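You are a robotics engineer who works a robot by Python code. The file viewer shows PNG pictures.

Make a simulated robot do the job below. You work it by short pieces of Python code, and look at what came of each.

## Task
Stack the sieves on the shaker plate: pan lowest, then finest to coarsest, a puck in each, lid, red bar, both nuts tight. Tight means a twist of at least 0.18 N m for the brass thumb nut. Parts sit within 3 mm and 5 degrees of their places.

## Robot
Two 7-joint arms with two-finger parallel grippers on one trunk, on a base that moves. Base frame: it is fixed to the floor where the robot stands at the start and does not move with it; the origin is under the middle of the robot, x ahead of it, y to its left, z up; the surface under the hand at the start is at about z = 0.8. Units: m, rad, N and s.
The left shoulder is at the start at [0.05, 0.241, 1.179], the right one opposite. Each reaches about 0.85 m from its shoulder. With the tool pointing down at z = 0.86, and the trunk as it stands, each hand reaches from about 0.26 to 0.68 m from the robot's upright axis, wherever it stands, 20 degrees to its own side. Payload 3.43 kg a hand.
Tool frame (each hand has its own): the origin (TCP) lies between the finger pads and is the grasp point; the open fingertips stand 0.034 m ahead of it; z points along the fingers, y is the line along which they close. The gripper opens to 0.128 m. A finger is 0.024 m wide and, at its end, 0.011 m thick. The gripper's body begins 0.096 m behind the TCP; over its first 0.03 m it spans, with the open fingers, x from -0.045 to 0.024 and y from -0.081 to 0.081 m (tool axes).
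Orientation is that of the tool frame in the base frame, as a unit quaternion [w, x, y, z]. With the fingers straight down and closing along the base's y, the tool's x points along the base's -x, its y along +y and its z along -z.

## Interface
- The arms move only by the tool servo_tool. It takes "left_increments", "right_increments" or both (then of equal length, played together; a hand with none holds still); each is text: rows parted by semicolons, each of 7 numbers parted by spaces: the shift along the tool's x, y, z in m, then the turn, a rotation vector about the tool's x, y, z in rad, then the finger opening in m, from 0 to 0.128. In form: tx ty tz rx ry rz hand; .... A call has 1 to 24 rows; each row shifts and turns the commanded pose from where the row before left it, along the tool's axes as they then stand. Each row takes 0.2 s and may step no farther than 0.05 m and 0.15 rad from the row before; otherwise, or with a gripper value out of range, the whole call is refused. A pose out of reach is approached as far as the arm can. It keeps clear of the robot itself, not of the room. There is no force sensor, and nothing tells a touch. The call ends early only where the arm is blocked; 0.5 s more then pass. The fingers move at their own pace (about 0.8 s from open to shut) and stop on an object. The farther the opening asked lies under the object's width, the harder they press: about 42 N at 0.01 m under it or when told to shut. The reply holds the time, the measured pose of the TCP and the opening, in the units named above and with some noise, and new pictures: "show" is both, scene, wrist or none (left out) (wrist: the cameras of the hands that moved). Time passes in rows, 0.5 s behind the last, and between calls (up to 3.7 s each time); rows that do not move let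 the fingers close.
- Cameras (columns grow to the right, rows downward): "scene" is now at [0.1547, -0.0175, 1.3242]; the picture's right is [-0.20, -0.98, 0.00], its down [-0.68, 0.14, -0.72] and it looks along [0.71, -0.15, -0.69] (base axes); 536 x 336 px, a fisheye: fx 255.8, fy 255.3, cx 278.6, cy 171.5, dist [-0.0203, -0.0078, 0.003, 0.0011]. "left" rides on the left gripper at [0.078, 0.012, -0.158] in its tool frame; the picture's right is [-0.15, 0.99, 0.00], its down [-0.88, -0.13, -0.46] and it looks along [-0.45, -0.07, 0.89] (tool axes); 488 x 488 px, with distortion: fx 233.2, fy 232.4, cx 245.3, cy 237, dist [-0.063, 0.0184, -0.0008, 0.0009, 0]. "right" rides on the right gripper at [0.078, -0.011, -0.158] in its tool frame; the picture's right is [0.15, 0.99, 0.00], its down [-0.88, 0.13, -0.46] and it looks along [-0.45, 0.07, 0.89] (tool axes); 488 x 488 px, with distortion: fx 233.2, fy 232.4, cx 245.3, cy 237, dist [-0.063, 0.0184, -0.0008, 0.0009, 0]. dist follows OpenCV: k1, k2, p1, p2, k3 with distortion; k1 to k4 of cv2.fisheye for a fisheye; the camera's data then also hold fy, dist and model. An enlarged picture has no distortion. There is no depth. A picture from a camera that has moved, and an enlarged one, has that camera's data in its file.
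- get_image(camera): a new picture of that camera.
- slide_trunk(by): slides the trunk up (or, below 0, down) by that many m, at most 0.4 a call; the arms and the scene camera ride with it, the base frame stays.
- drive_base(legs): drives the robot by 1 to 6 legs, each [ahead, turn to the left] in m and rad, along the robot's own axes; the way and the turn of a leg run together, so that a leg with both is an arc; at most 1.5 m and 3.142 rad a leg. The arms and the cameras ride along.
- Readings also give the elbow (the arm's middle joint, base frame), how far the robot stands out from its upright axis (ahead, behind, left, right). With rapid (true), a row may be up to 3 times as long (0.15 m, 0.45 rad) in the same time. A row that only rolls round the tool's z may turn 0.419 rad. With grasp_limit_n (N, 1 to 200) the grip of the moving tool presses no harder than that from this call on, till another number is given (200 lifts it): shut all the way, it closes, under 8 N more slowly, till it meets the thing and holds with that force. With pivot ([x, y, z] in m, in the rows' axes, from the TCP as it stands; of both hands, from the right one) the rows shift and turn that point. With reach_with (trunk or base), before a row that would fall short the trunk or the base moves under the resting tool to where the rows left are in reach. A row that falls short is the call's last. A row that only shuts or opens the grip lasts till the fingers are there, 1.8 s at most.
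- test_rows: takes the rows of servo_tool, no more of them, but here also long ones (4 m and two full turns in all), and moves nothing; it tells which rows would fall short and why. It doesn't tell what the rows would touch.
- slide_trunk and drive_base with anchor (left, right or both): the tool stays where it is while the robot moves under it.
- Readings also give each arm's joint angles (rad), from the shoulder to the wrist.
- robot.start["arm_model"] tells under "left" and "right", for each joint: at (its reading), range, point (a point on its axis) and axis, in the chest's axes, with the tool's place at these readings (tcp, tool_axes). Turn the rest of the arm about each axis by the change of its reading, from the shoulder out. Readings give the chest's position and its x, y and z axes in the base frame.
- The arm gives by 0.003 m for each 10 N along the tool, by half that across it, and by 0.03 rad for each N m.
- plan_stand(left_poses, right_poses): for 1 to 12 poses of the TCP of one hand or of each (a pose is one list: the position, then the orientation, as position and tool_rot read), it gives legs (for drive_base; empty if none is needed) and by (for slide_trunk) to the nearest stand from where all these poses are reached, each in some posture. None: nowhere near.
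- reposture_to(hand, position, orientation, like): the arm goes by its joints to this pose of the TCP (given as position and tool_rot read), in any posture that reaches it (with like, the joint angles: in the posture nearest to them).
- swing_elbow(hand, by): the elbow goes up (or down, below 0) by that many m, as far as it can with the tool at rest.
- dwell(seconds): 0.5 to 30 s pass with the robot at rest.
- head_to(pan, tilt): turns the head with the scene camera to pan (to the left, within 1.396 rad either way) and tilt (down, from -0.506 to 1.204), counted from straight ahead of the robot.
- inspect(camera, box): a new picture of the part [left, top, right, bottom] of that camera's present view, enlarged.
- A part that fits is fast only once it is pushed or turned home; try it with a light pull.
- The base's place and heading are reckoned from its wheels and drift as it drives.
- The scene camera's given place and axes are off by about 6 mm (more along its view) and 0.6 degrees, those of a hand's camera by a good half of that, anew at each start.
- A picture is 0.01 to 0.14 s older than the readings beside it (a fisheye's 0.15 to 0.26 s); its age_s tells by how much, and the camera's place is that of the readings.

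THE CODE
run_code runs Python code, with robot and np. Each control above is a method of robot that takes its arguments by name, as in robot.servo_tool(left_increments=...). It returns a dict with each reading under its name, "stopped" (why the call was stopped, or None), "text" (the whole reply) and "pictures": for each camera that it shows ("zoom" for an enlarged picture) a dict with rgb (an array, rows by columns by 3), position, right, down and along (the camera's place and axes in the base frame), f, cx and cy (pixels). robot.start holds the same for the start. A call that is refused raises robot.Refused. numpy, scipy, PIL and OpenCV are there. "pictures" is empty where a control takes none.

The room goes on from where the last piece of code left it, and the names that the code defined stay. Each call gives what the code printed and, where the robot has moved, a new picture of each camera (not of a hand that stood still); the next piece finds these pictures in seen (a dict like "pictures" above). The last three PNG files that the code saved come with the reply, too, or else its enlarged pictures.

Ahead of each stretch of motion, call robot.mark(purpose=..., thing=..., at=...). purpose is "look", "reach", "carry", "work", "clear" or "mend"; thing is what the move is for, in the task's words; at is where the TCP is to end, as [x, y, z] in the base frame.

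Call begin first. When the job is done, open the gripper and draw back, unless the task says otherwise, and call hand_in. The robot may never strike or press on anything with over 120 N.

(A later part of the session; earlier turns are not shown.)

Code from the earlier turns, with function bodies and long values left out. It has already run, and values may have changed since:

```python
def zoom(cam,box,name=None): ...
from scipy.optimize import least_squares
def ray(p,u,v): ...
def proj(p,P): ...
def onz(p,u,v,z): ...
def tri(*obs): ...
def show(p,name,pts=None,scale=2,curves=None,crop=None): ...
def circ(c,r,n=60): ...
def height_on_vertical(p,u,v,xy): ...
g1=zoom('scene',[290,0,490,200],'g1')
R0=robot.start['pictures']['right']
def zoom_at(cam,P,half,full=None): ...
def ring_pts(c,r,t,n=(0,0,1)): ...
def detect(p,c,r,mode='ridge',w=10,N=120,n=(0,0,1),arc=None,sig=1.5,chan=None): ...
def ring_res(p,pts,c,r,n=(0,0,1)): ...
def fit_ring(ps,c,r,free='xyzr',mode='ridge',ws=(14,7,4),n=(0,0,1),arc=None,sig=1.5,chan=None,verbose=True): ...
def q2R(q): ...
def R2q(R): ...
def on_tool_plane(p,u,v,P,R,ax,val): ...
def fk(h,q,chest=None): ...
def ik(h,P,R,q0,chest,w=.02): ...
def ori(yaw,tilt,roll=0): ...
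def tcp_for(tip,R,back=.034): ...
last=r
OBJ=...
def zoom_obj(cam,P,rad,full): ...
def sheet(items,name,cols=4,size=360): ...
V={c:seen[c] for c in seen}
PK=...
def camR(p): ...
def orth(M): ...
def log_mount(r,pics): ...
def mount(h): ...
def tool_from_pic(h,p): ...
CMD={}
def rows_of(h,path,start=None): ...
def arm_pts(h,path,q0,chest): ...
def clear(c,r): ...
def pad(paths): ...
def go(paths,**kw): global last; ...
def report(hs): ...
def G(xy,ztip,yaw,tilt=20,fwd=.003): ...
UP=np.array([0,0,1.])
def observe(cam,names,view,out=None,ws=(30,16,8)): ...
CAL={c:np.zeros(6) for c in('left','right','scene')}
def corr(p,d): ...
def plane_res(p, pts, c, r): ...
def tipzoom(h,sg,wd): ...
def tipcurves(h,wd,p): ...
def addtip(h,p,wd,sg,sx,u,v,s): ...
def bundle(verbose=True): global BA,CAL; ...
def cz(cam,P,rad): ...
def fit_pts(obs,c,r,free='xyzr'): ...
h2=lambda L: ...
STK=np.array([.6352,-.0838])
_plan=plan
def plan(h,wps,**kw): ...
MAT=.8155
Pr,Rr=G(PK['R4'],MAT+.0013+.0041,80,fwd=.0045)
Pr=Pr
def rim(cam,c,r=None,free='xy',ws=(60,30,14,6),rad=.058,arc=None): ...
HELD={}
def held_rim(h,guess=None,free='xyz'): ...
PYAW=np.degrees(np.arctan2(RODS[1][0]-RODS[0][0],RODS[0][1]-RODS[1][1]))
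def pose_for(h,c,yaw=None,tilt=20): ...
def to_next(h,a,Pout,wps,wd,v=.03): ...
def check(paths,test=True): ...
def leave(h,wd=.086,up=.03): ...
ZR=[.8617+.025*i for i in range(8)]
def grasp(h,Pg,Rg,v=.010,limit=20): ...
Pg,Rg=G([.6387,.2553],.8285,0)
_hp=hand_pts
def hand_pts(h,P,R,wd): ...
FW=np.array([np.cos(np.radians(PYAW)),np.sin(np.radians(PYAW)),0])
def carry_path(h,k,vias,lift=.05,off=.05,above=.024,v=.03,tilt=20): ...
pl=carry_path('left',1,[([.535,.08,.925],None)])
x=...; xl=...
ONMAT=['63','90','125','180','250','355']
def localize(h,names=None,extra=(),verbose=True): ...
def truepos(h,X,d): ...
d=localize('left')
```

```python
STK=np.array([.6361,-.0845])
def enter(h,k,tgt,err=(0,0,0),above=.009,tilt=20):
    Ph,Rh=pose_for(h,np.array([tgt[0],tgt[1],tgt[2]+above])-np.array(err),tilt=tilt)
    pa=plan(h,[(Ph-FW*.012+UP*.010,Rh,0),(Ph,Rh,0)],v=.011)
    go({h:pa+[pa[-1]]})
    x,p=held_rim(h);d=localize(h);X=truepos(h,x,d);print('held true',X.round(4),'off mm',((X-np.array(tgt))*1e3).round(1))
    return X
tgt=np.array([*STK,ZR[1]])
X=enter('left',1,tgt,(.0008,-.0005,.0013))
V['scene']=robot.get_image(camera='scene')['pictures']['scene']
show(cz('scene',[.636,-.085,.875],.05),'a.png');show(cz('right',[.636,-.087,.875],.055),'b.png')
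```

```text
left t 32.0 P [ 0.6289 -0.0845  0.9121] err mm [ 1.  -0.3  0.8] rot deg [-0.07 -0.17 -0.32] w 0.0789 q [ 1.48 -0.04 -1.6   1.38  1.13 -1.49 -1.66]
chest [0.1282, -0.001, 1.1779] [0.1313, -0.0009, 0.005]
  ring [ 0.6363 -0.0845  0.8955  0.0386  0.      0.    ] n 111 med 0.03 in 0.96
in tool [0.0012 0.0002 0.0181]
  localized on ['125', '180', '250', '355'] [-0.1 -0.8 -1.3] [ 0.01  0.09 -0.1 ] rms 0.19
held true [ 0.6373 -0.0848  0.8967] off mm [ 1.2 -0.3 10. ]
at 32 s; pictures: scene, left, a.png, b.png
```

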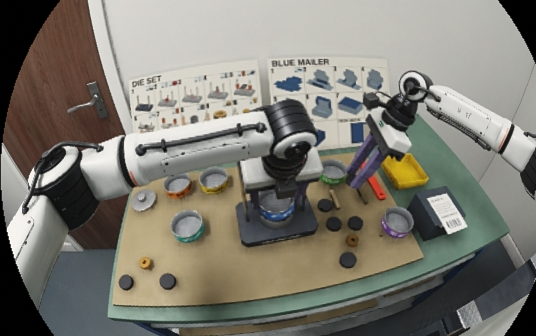

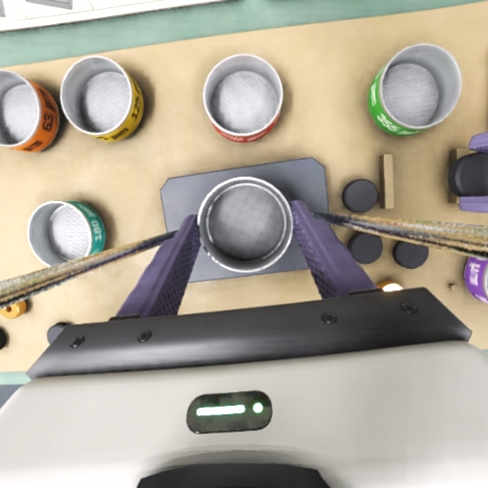

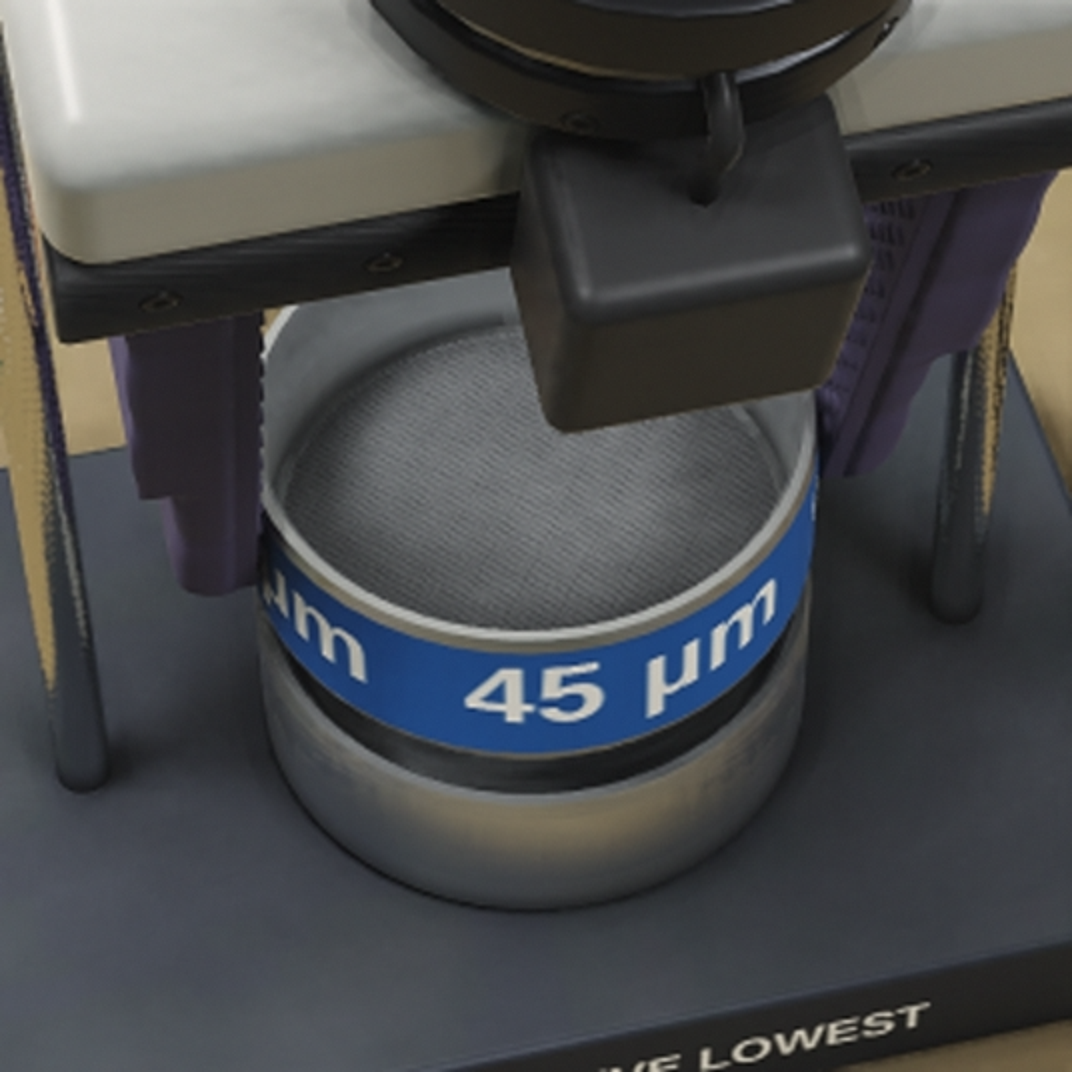

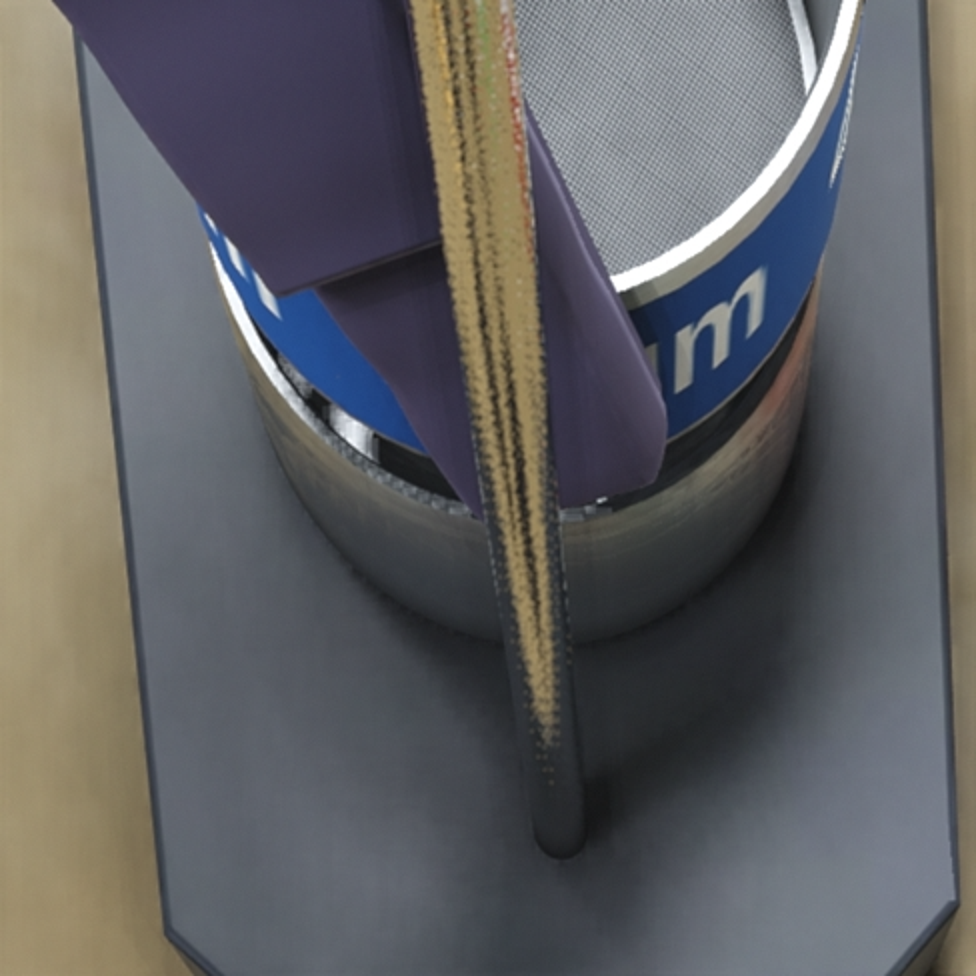

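```python
def seat(h,dxy,dz):
    P,R,_=CMD[h];d=np.array([dxy[0],dxy[1],0])
    pa=[(P+d-UP*dz*.3,R,0),(P+d-UP*dz*.6,R,0),(P+d-UP*dz*.85,R,0),(P+d-UP*dz,R,0)]
    go({h:pa})
    x,p=held_rim(h);d=localize(h);X=truepos(h,x,d);print('held true',X.round(4))
    V['scene']=robot.get_image(camera='scene')['pictures']['scene']
    show(cz('scene',X-UP*.02,.05),'a.png')
    return X
X=seat('left',[-.0008,.0003],.0105)
```

```text
left t 32.9 P [ 0.6279 -0.0832  0.9023] err mm [0.8 0.6 1.4] rot deg [-0.09 -0.17 -0.22] w 0.0789 q [ 1.46 -0.04 -1.61  1.39  1.12 -1.48 -1.65]
chest [0.1282, -0.001, 1.1779] [0.1313, -0.0009, 0.005]
  ring [ 0.6354 -0.0832  0.8857  0.0386  0.      0.    ] n 114 med 0.04 in 0.96
in tool [0.0013 0.0001 0.0181]
  localized on ['125', '180', '250', '355'] [ 0.7 -0.2 -1.1] [-0.02  0.07 -0.06] rms 0.18
held true [ 0.6355 -0.0842  0.8868]
at 33 s; pictures: scene, left, a.png
```

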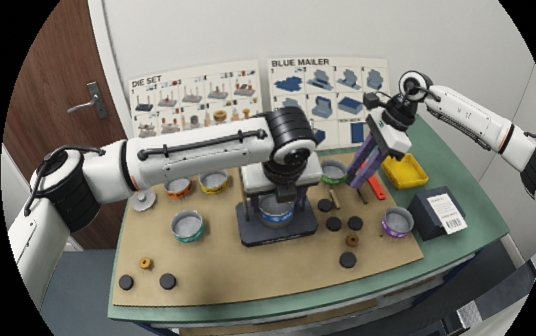

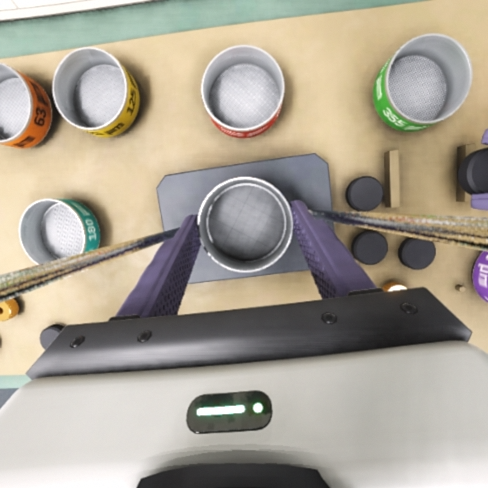

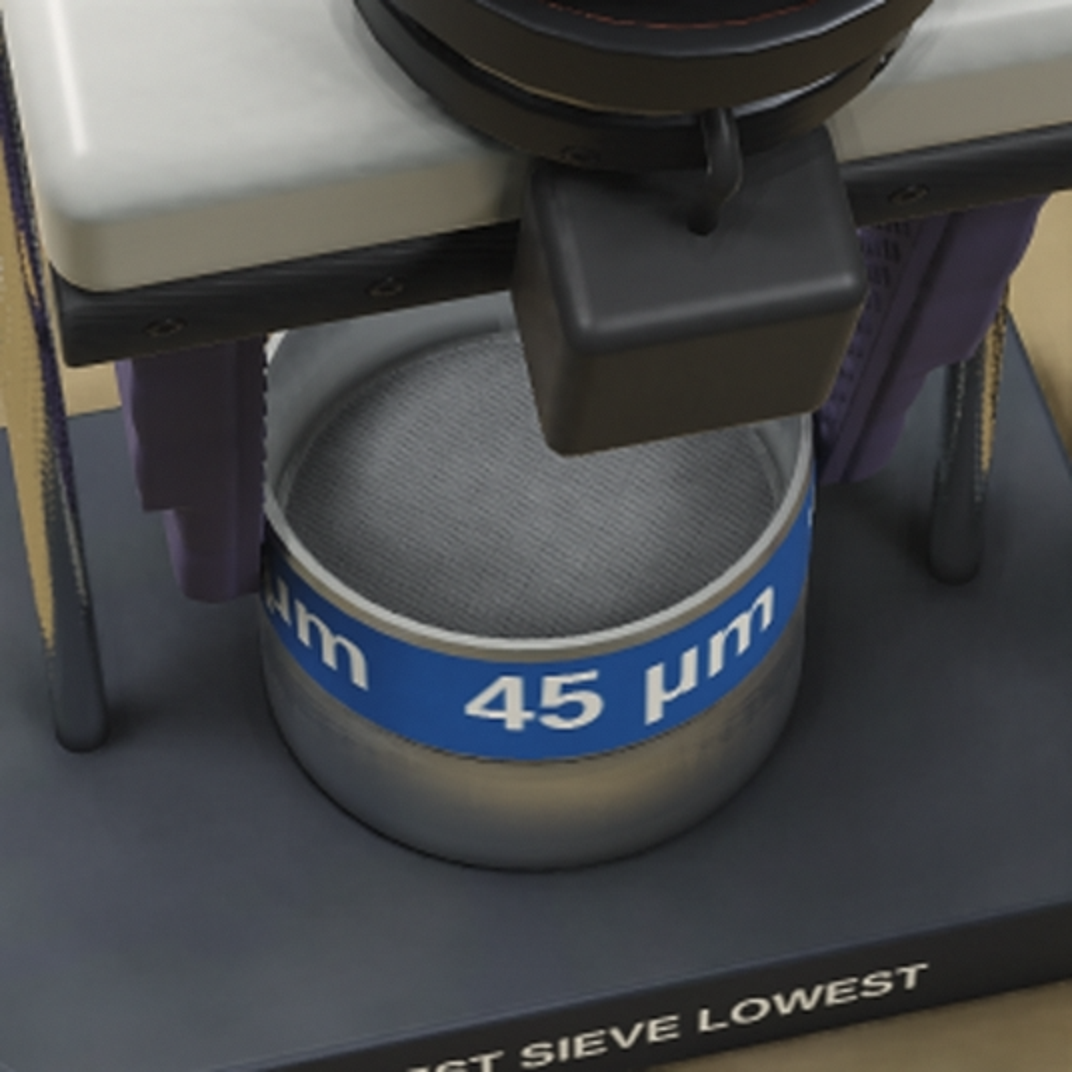

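```python
def puck_fit(cam,c,free='xy',ws=(40,16,8),arc=None,r=.0171):
    p=cz(cam,c,.034)
    x=fit_ring(p,[c[0],c[1],c[2]-.002],.0187,'xy',mode='up',ws=ws[:2],sig=2,verbose=False,arc=arc)
    x=fit_ring(p,[x[0],x[1],c[2]],r,free,mode='down',ws=(10,6,4),sig=1.5,arc=arc)
    return x,p
V['right']=robot.get_image(camera='right')['pictures']['right']
P,R=tool_from_pic('right',V['right'])
c=P+R@(Rr.T@(np.array(PK['R4'])-Pr));print(c)
p=cz('right',c,.034);x=fit_ring(p,c,.0171,'xyz',mode='down',ws=(14,8,4));HELD['right']=R.T@(x[:3]-P);print(HELD['right'],Rr.T@(np.array(PK['R4'])-Pr))
show(p,'a.png',curves=[circ(x[:3],x[3])])
Pg,Rg=G(OBJ['63'],.8285,30)
a,Po=leave('left')
pl=to_next('left',a,Po,[(np.array([.54,.07,.95]),ori(10,20,180)),(np.array([.68,.15,.935]),Rg),(Pg+UP*.038,Rg)],.104)
def puck_path(h,k,vias,lift=None,v=.03,above=.025):
    Pe,Re=pose_for(h,[*STK,ZR[k]+above])
    P0,R0_,_=CMD[h];sy=1 if h=='left' else -1
    w=([(P0+UP*lift,R0_,0)] if lift else [])+[(np.array(p,float),r if r is not None else Re,0) for p,r in vias]+[(Pe-FW*.09+[0,.02*sy,.006],Re,0),(Pe-FW*.05+UP*.003,Re,0)]
    pa=plan(h,w,v=v)
    pa+=plan(h,[(Pe,Re,0)],v=.014,start=pa[-1])
    return pa
def delay(h,pa,n): return [tuple(CMD[h])]*n+pa
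pr=puck_path('right',1,[([.55,-.25,.95],ori(40,20,180))])
pl2=pl[5:];print(len(pl2),len(pr))
sv=CMD['left'];CMD['left']=list(pl[4]);check({'left':pl2,'right':delay('right',pr,2)},test=False);CMD['left']=sv
```

```text
[ 0.65839893 -0.28059292  0.89438005]
  ring [ 0.6581 -0.2811  0.891   0.0171  0.      0.    ] n 120 med 0.01 in 1.0
[-0.0042237  -0.00018518  0.03084663] [-2.55271809e-03  4.28856274e-17  2.78564155e-02]
18 19
left 18 rows; rods mm [20, 41, 62, 53, 43, 44, 55, 57, 53, 44, 39, 40, 45, 60, 65, 70, 78, 83, 83, 83, 83] stack 187 q [ 1.46  0.29 -1.56  1.04  1.15 -1.4  -1.82] ikerr 0.0
right 21 rows; rods mm [76, 76, 72, 67, 65, 66, 71, 73, 66, 55, 49, 50, 55, 56, 46, 37, 34, 30, 28, 18, 13] stack 186 q [ 1.47  0.5  -1.49  1.84 -1.99  1.53  1.3 ] ikerr 0.0
hand-hand 0.092 20
at 33 s; pictures: a.png
```

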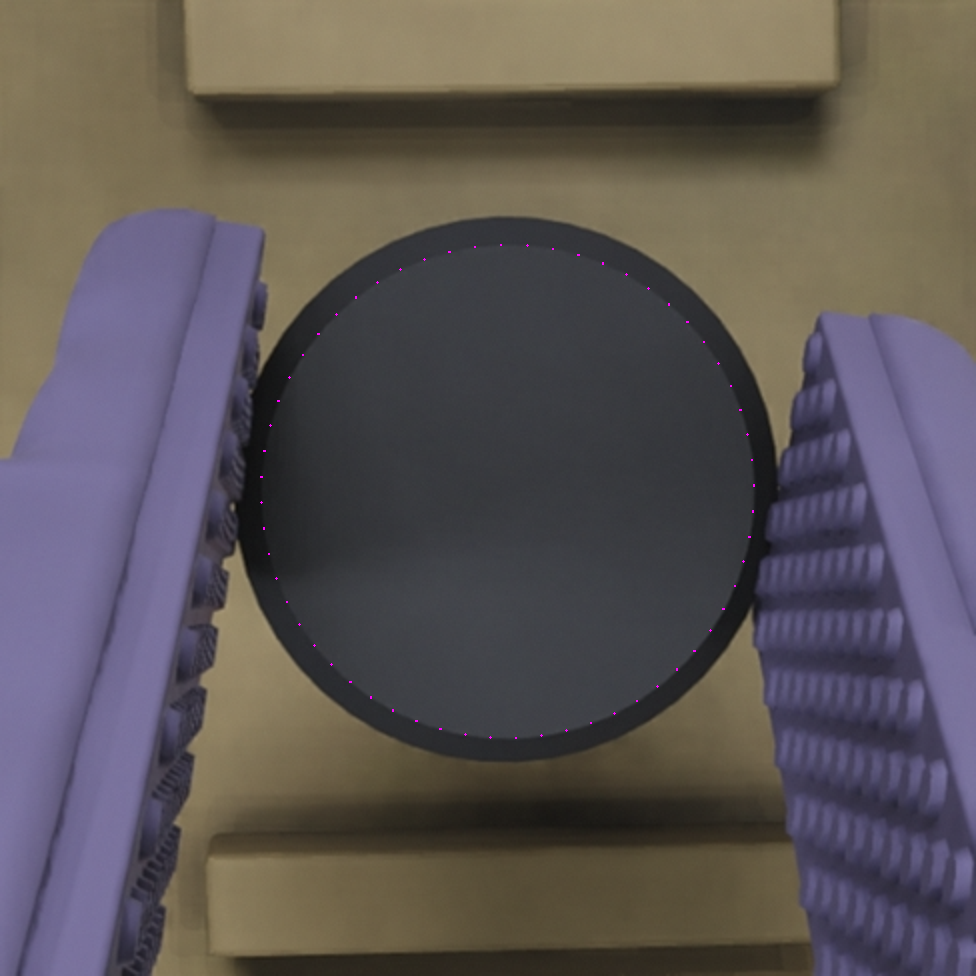

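```python
RP=.0168
x=fit_ring(p,x[:3],RP,'xyz',mode='down',ws=(8,4));HELD['right']=R.T@(x[:3]-P);print(HELD['right'])
pr=puck_path('right',1,[([.55,-.25,.95],ori(40,20,180))])
robot.mark(purpose='clear',thing='45 µm sieve',at=list(map(float,Po)))
go({'left':pl[:5]})
paths={'left':pl2,'right':delay('right',pr,2)+[pr[-1]]}
STACK_TOP=ZR[1]
if check(paths):
    robot.mark(purpose='carry',thing='puck',at=list(map(float,pose_for('right',[*STK,ZR[1]-.014])[0])))
    go(paths)
    xl,p=rim('right',[*STK,ZR[1]],free='xyz',ws=(20,10),rad=.06)
    P,R=tool_from_pic('right',V['right']);print('puck',(P+R@HELD['right']).round(4))
    show(p,'a.png',curves=[circ(xl[:3],BA)])
```

```text
ring [ 0.6579 -0.2808  0.8945  0.0168  0.      0.    ] n 120 med 0.02 in 1.0
[-0.00283845 -0.00042397  0.02765778]
left t 34.9 P [ 0.6095 -0.0828  0.9321] err mm [0.4 1.6 1.3] rot deg [-0.1  -0.26 -0.23] w 0.0859 q [ 1.5  -0.03 -1.57  1.47  1.15 -1.55 -1.61]
chest [0.1281, -0.0009, 1.1779] [0.1313, -0.0009, 0.005]
left 18 rows; rods mm [20, 41, 62, 53, 43, 44, 55, 57, 53, 44, 39, 40, 45, 60, 65, 70, 78, 83, 83, 83, 83, 83] stack 139 q [ 1.46  0.29 -1.56  1.04  1.15 -1.4  -1.82] ikerr 0.0
right 22 rows; rods mm [76, 76, 72, 67, 65, 66, 71, 73, 66, 54, 48, 49, 54, 55, 44, 35, 32, 28, 26, 18, 13, 13] stack 132 q [ 1.46  0.5  -1.5   1.84 -1.99  1.52  1.3 ] ikerr 0.0
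hand-hand 0.092 20
every row is in reach
left t 39.4 P [0.7794 0.1589 0.8996] err mm [-0.7  0.4  1.2] rot deg [-0.24 -0.29 -0.05] w 0.1037 q [ 1.46  0.29 -1.57  1.05  1.16 -1.4  -1.82]
right t 39.4 P [ 0.6279 -0.0838  0.9391] err mm [-1.4  1.4  0.4] rot deg [ 0.11 -0.13 -0.06] w 0.0364 q [ 1.48  0.51 -1.52  1.85 -1.99  1.51  1.31]
chest [0.128, -0.0011, 1.1787] [0.1313, -0.0009, 0.005]
  ring [ 0.6349 -0.0828  0.8865  0.0386  0.      0.    ] n 84 med 0.03 in 0.98
puck [ 0.6347 -0.0831  0.9121]
at 39 s; pictures: scene, right, left, a.png
```

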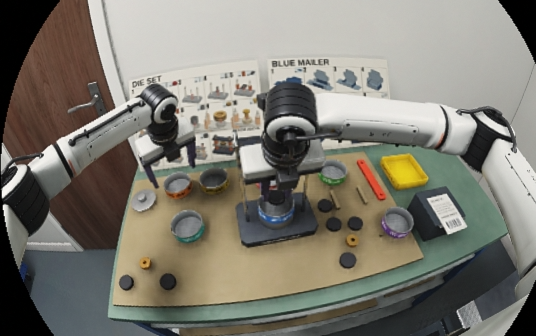

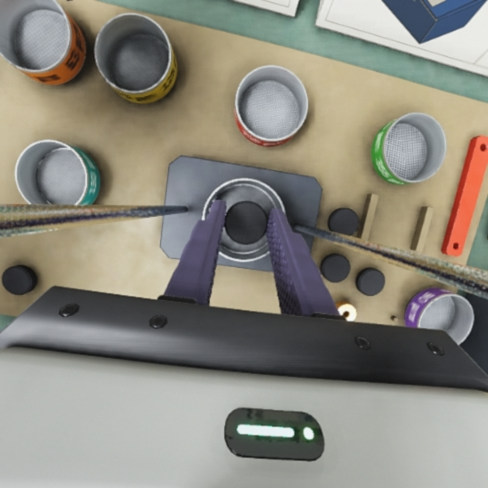

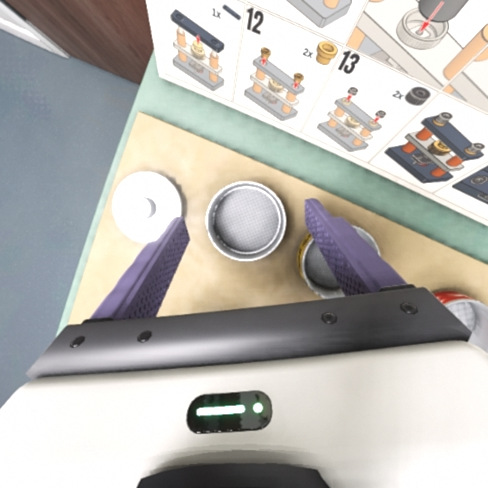

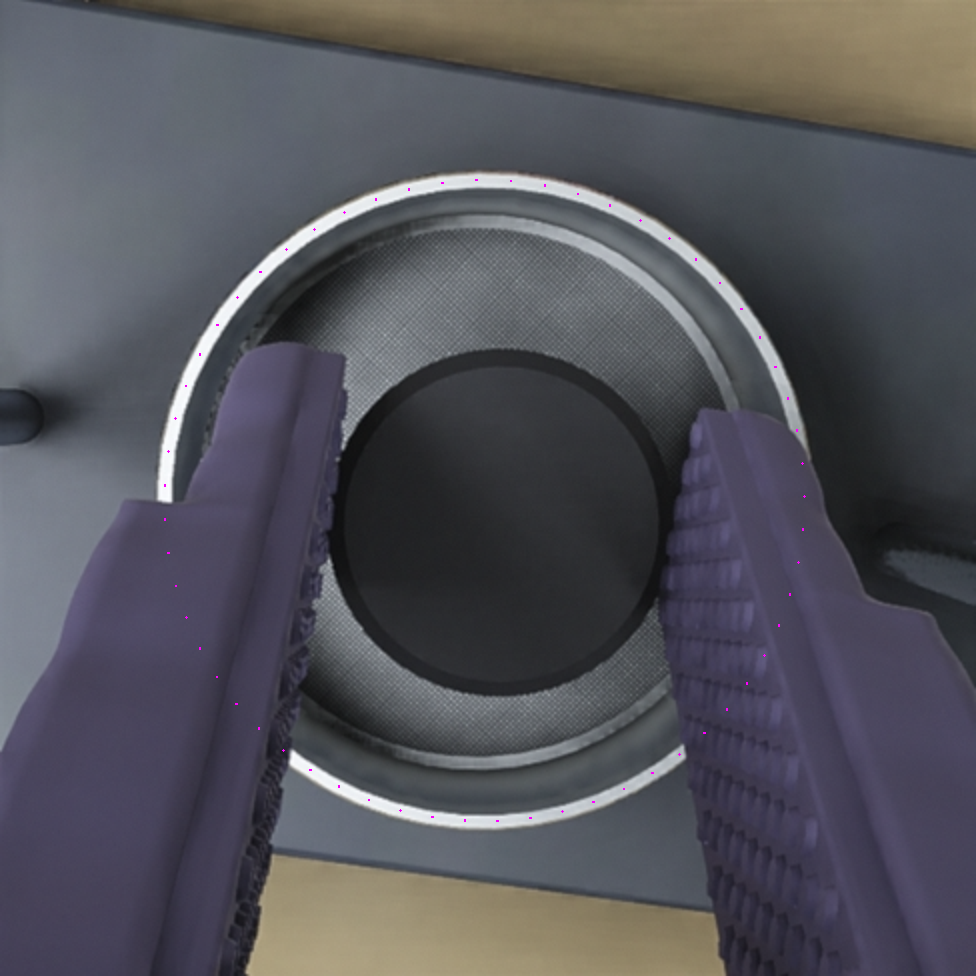

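```python
def aim(h,name,yaw,tilt=20,ztip=.8285):
    x,p=rim(h,OBJ[name],free='xyz',ws=(24,12,6));P,R=tool_from_pic(h,V[h])
    e=P-CMD[h][0]
    return G(x[:2]-e[:2]*.6,ztip,yaw,tilt)
Pg,Rg=aim('left','63',30)
P,R=tool_from_pic('right',V['right']);pk=P+R@HELD['right']
def puck_down(h,xl,pk):
    d=np.array([xl[0]-pk[0],xl[1]-pk[1],xl[2]-.0253+.010+.001-pk[2]]);P,R,_=CMD[h]
    return plan(h,[(P+[d[0],d[1],d[2]*.3],R,0),(P+d,R,0)],v=.008)
pr=puck_down('right',xl,pk);pl=plan('left',[(Pg,Rg,.104)],v=.008)
go({'left':pl,'right':pr})
xl,p=rim('right',[*STK,ZR[1]],free='xyz',ws=(20,10),rad=.06)
P,R=tool_from_pic('right',V['right']);print('puck',(P+R@HELD['right']).round(4))
show(p,'a.png',curves=[circ(xl[:3],BA)])
x,p=rim('left',OBJ['63'],free='xyz',ws=(24,12,6));P,R=tool_from_pic('left',V['left']);print(R.T@(x[:3]-P))
```

```text
ring [0.7862 0.1637 0.8446 0.0386 0.     0.    ] n 120 med 0.01 in 1.0
left t 41.2 P [0.7785 0.1593 0.8618] err mm [-0.6  0.2  1.4] rot deg [-0.29 -0.26 -0.04] w 0.1037 q [ 1.4   0.28 -1.58  1.02  1.12 -1.33 -1.81]
right t 41.2 P [ 0.6279 -0.0836  0.9012] err mm [-1.6  1.3  2.5] rot deg [ 0.09 -0.4  -0.14] w 0.0364 q [ 1.41  0.51 -1.56  1.83 -2.07  1.45  1.32]
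chest [0.1275, -0.0011, 1.1788] [0.1312, -0.0009, 0.005]
  ring [ 0.6336 -0.0821  0.8854  0.0386  0.      0.    ] n 86 med 0.01 in 0.99
puck [ 0.6349 -0.0829  0.8743]
  ring [0.7868 0.1631 0.8448 0.0386 0.     0.    ] n 120 med 0.2 in 1.0
[0.00261617 0.00077587 0.01909401]
at 41 s; pictures: scene, right, left, a.png
```

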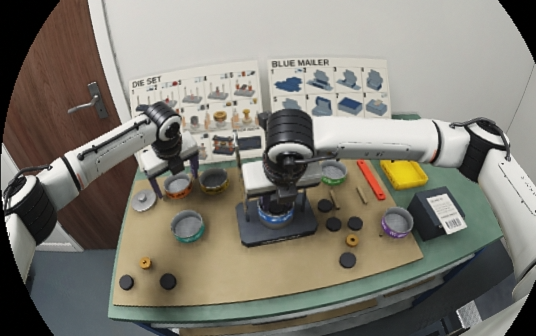

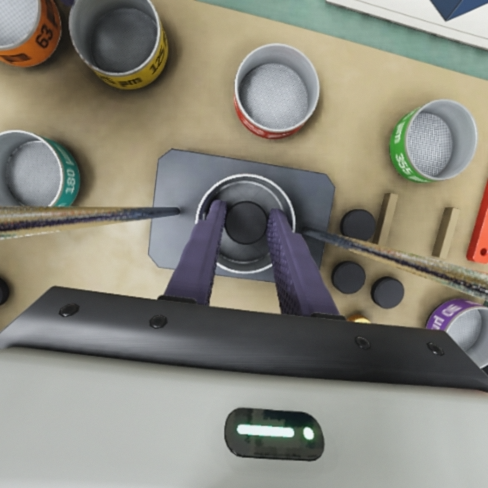

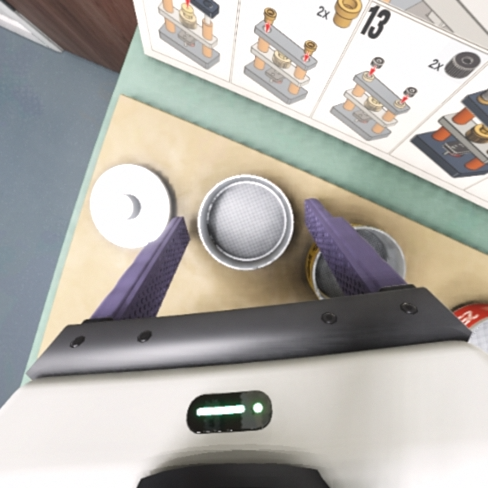

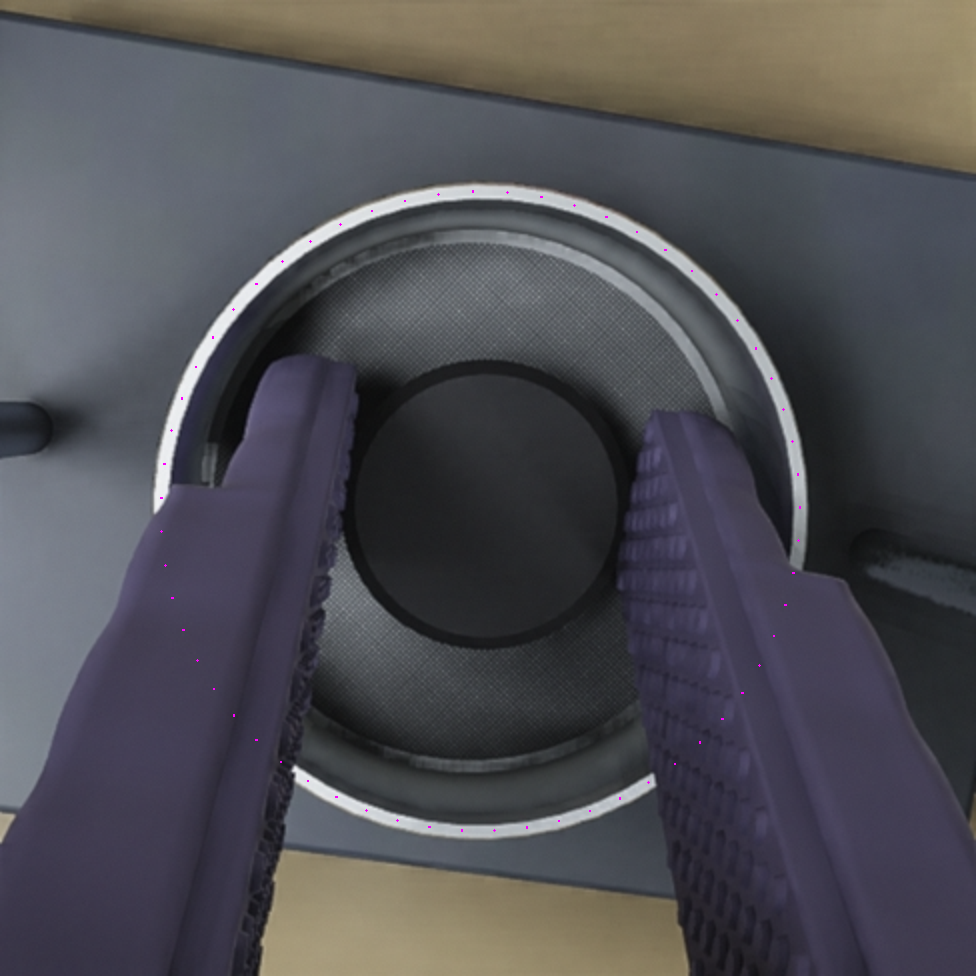

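```python
robot.mark(purpose='reach',thing='63 µm sieve',at=list(map(float,Pg)))
go({'left':[(Pg,Rg,0.)],'right':[(CMD['right'][0],CMD['right'][1],.0415)]},grasp_limit_n=20)
x,p=held_rim('left')
xl,p=rim('right',[*STK,ZR[1]],free='xyz',ws=(20,10),rad=.06)
p=cz('right',[*STK,ZR[1]-.015],.034);xp=fit_ring(p,[xl[0],xl[1],ZR[1]-.015],RP,'xyz',mode='down',ws=(20,10,4))
print('puck top below rim',xl[2]-xp[2])
for n in('R5','R3','R2'):
    x,p=puck_fit('scene',PK[n],r=RP)
```

```text
left t 43.3 P [0.78   0.1589 0.862 ] err mm [ 0.9 -0.2  1.5] rot deg [-0.39 -0.4  -0.06] w 0.0796 q [ 1.4   0.28 -1.58  1.02  1.12 -1.34 -1.81]
right t 43.3 P [ 0.6286 -0.0858  0.8986] err mm [-0.9 -0.9 -0.1] rot deg [-0.03 -0.07 -0.15] w 0.0413 q [ 1.41  0.51 -1.56  1.83 -2.07  1.45  1.32]
chest [0.128, -0.0011, 1.1787] [0.1313, -0.0009, 0.005]
  ring [0.7876 0.1628 0.8445 0.0386 0.     0.    ] n 110 med 0.23 in 0.99
in tool [0.002  0.0003 0.0193]
  ring [ 0.6345 -0.0852  0.8863  0.0386  0.      0.    ] n 88 med 0.02 in 0.99
  ring [ 0.6353 -0.0857  0.8754  0.0168  0.      0.    ] n 120 med 0.0 in 1.0
puck top below rim 0.010881519722857225
  ring [ 0.6477 -0.2108  0.8265  0.0168  0.      0.    ] n 67 med 0.91 in 0.57
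  ring [ 0.5911 -0.2155  0.8265  0.0168  0.      0.    ] n 90 med 0.44 in 0.83
  ring [ 0.58   -0.2682  0.8265  0.0168  0.      0.    ] n 67 med 0.37 in 0.9
at 43 s; pictures: scene, right, left, 212_zoom.png, 213_zoom.png, 214_zoom.png
```

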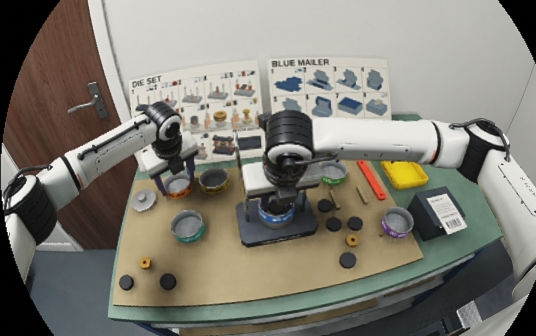

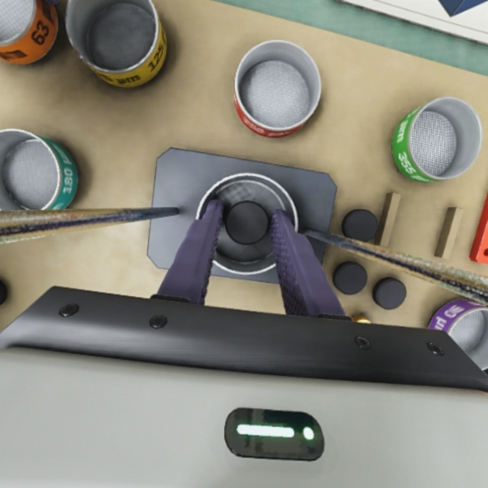

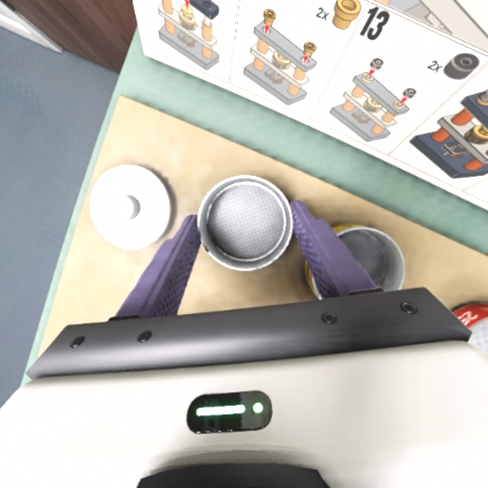

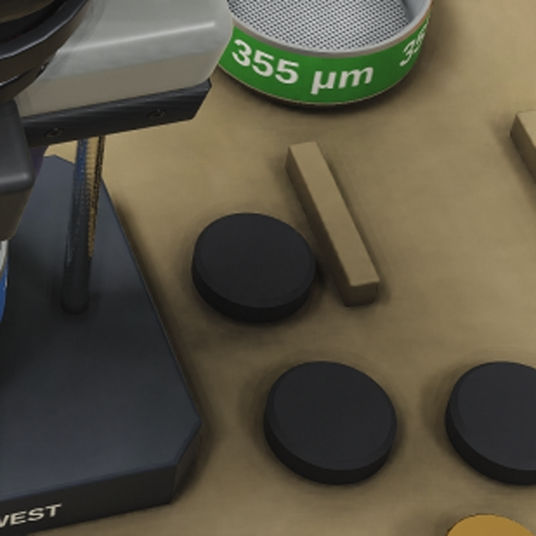

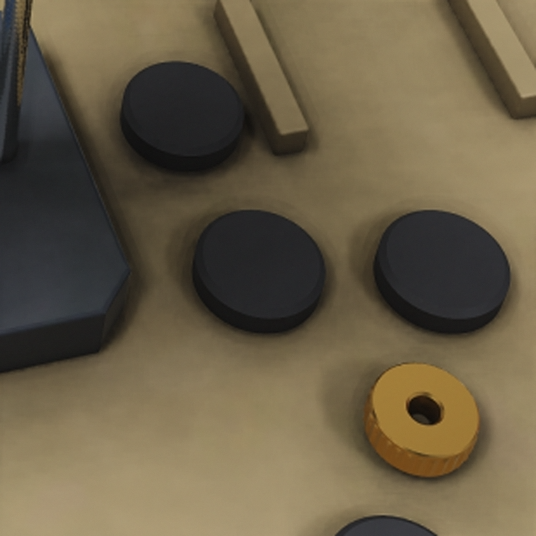

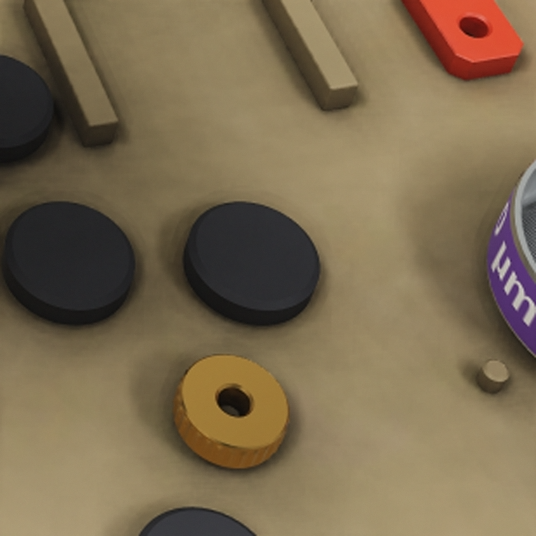

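```python
PUCK_DEPTH=.0108
def puck_down(h,xl,pk):
    d=np.array([xl[0]-pk[0],xl[1]-pk[1],xl[2]-PUCK_DEPTH-pk[2]]);P,R,_=CMD[h]
    return plan(h,[(P+[d[0],d[1],d[2]*.3],R,0),(P+d,R,0)],v=.008)
def leave_puck(h):
    P,R,wd=CMD[h]
    a=_plan(h,[(P+UP*.032,R,wd)],v=.011,n=4)
    return a,P+UP*.045-FW*.088
PK['R5']=[.6515,-.214,.8258];PK['R3']=[.591,-.216,.8258];PK['R2']=[.580,-.268,.8258]
ZP=MAT+.0013+.0041
Pr,Rr=G(PK['R5'],ZP,90,fwd=.0045)
a,Po=leave_puck('right')
pr=to_next('right',a,Po,[(np.array([.545,-.19,.945]),ori(30,20,180)),(np.array([.61,-.255,.92]),ori(75,20,180)),(Pr+UP*.035,Rr)],.050,v=.03)
pl=carry_path('left',2,[([.66,.15,.94],ori(15,20,180)),([.54,.08,.955],None)])
paths={'left':delay('left',pl,4),'right':pr}
check(paths)
```

```text
left 24 rows; rods mm [80, 80, 80, 80, 80, 81, 78, 76, 67, 62, 62, 56, 57, 70, 74, 71, 56, 46, 45, 51, 49, 42, 35, 35] stack 10 q [ 1.54 -0.03 -1.55  1.58  1.19 -1.62 -1.52] ikerr 0.0
right 21 rows; rods mm [13, 13, 13, 13, 22, 30, 47, 63, 55, 49, 48, 47, 44, 40, 39, 40, 43, 41, 29, 15, 10, 10, 10, 10] stack 99 q [ 1.36  0.84 -1.47  1.45 -1.41  1.3  -1.  ] ikerr 0.0
hand-hand 0.046 22
every row is in reach
at 43 s; pictures: scene
```

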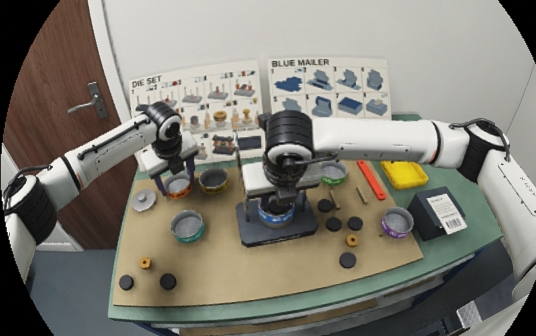

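```python
def boxcurves(p,a,b,z0,z1):
    R=camR(p);P=np.array(p['position']);cs=[]
    C=[np.array([sx*a,sy*b,z]) for z in(z0,z1) for sx,sy in((-1,-1),(1,-1),(1,1),(-1,1))]
    for i,j in[(0,1),(1,2),(2,3),(3,0),(4,5),(5,6),(6,7),(7,4),(0,4),(1,5),(2,6),(3,7)]: cs.append(np.linspace(C[i],C[j],10)@R.T+P)
    return cs
show(corr(g1,CAL['scene']),'a.png',curves=boxcurves(R0,.021,.021,-.025,0.0))
```

```text
at 43 s; pictures: a.png
```

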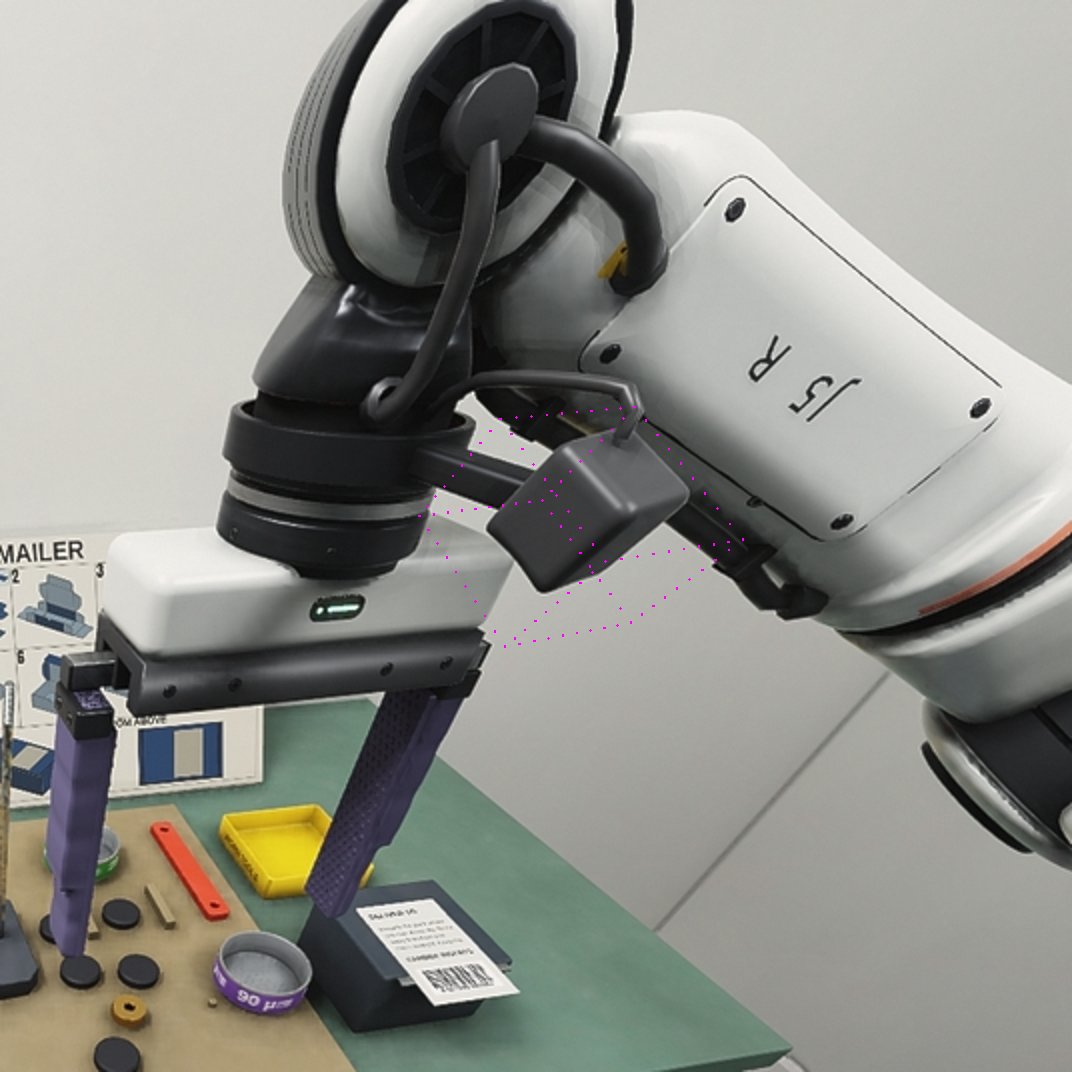

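```python
_hp0=_hp
def _hp(h,P,R,wd):
    c,r=_hp0(h,P,R,wd);r=r.copy();r[r==.036]=.023;r[r==.02]=.012
    return c,r
robot.mark(purpose='carry',thing='63 µm sieve',at=list(map(float,pose_for('left',[*STK,ZR[2]])[0])))
go(paths)
def preentry(h,k):
    x,p=held_rim(h)
    xl,p=rim(h,[*STK,ZR[k-1]],free='xyz',ws=(16,8),arc=[(-95,95)],rad=.07)
    d=localize(h);L=truepos(h,xl,d);print('lower true',L.round(4),'held true',truepos(h,x,d).round(4))
    show(p,'a.png',curves=[circ(xl[:3],BA)],scale=1)
    return L
ONMAT=['90','125','180','250','355']
L=preentry('left',2)
xp,p=puck_fit('right',PK['R5'],r=RP);show(p,'b.png',curves=[circ(xp[:3],RP)],scale=1)
```

```text
left t 48.4 P [ 0.5771 -0.0884  0.9536] err mm [-0.6 -2.3  0.4] rot deg [-0.   -0.09  0.13] w 0.0792 q [ 1.54 -0.04 -1.56  1.57  1.19 -1.61 -1.51]
right t 48.4 P [ 0.6511 -0.2218  0.8874] err mm [-0.4 -0.7 -0.4] rot deg [ 0.22  0.09 -0.05] w 0.0504 q [ 1.35  0.84 -1.46  1.46 -1.41  1.3  -1.01]
chest [0.1289, 0.0, 1.1822] [0.1313, -0.0009, 0.005]
  ring [ 0.5857 -0.0882  0.9362  0.0386  0.      0.    ] n 112 med 0.22 in 0.96
in tool [0.0021 0.0001 0.0193]
  ring [ 0.6348 -0.085   0.8863  0.0386  0.      0.    ] n 64 med 0.01 in 1.0
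  localized on ['125', '180', '250', '355'] [-0.6 -0.9 -0.6] [-0.01  0.08  0.08] rms 0.22
lower true [ 0.6357 -0.085   0.8868] held true [ 0.5867 -0.0881  0.9367]
  ring [ 0.6513 -0.2123  0.8258  0.0168  0.      0.    ] n 120 med 0.87 in 0.67
at 48 s; pictures: scene, right, left, a.png, b.png
```

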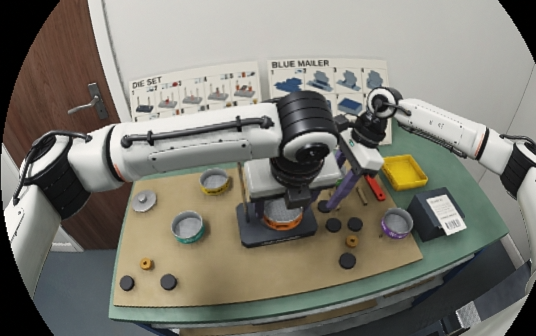

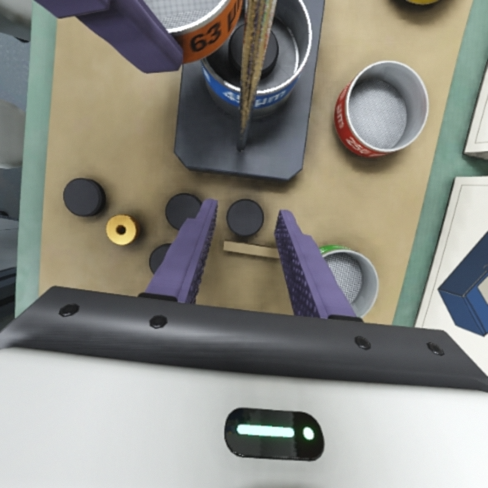

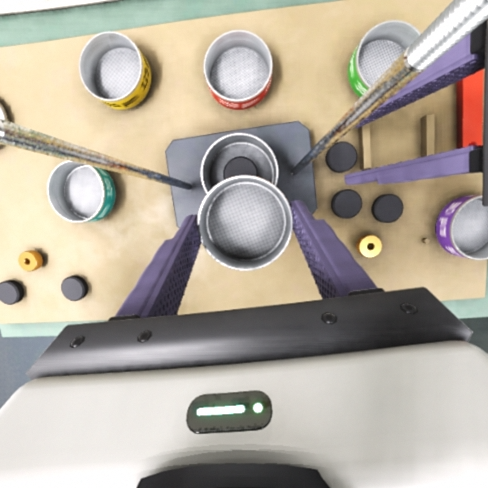

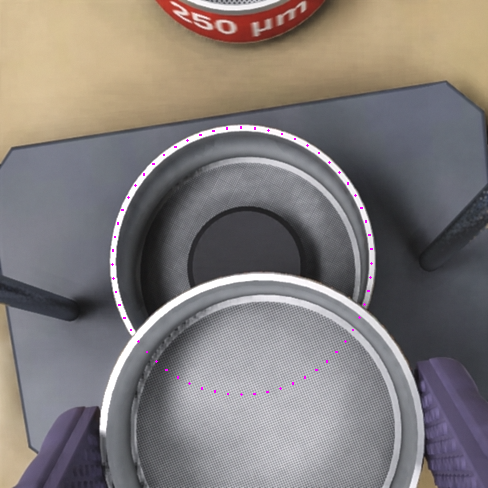

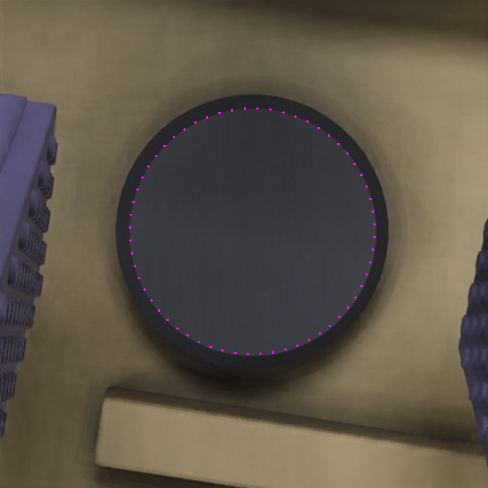

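```python
def enter_path(h,tgt,err=(0,0,0),above=.009,tilt=20):
    Ph,Rh=pose_for(h,np.array([tgt[0],tgt[1],tgt[2]+above])-np.array(err),tilt=tilt)
    pa=plan(h,[(Ph-FW*.012+UP*.010,Rh,0),(Ph,Rh,0)],v=.011)
    return pa+[pa[-1]]
def hover_meas(h,tgt):
    x,p=held_rim(h);d=localize(h);X=truepos(h,x,d);off=X-np.array(tgt);print('held true',X.round(4),'off mm',(off*1e3).round(1))
    return off
tgt=np.array([.6357,-.0848,ZR[2]])
pl=enter_path('left',tgt,(.0013,-.0005,.002))
Pr,Rr=G(xp[:2],ZP,90,fwd=.0045)
pr=plan('right',[(Pr,Rr,.050)],v=.007)
if check({'left':pl,'right':pr}):
    go({'left':pl,'right':pr})
    off=hover_meas('left',tgt)
    xp,p=puck_fit('right',xp[:3],r=RP);P,R=tool_from_pic('right',V['right']);print(R.T@(xp[:3]-P))
```

```text
left 7 rows; rods mm [30, 21, 14, 10, 8, 6, 6] stack -7 q [ 1.51 -0.04 -1.58  1.4   1.17 -1.52 -1.65] ikerr 0.0
right 7 rows; rods mm [22, 22, 22, 21, 21, 21, 21] stack 125 q [ 1.29  0.82 -1.48  1.42 -1.44  1.24 -1.03] ikerr 0.0
hand-hand 0.018 6
every row is in reach
left t 50.2 P [ 0.628  -0.0861  0.9358] err mm [ 2.2 -1.7 -0.2] rot deg [-0.01 -0.2   0.09] w 0.0792 q [ 1.52 -0.05 -1.57  1.38  1.16 -1.53 -1.66]
right t 50.2 P [ 0.6513 -0.2186  0.8538] err mm [0.  0.8 1. ] rot deg [ 0.23  0.05 -0.05] w 0.0504 q [ 1.33  0.83 -1.52  1.44 -1.41  1.22 -1.03]
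chest [0.1278, -0.0007, 1.1775] [0.1312, -0.0009, 0.005]
  ring [ 0.6366 -0.0859  0.9185  0.0386  0.      0.    ] n 111 med 0.24 in 0.97
in tool [0.002  0.0001 0.0192]
  localized on ['125', '180', '250', '355'] [ 0.  -1.2 -0.1] [ 0.03  0.02 -0.04] rms 0.18
held true [ 0.6378 -0.0861  0.9185] off mm [ 2.1 -1.3  6.8]
  ring [ 0.6522 -0.2124  0.8258  0.0168  0.      0.    ] n 120 med 0.24 in 1.0
[-0.00392369  0.00090632  0.02842129]
at 50 s; pictures: scene, right, left, 236_zoom.png, 237_zoom.png, 238_zoom.png
```

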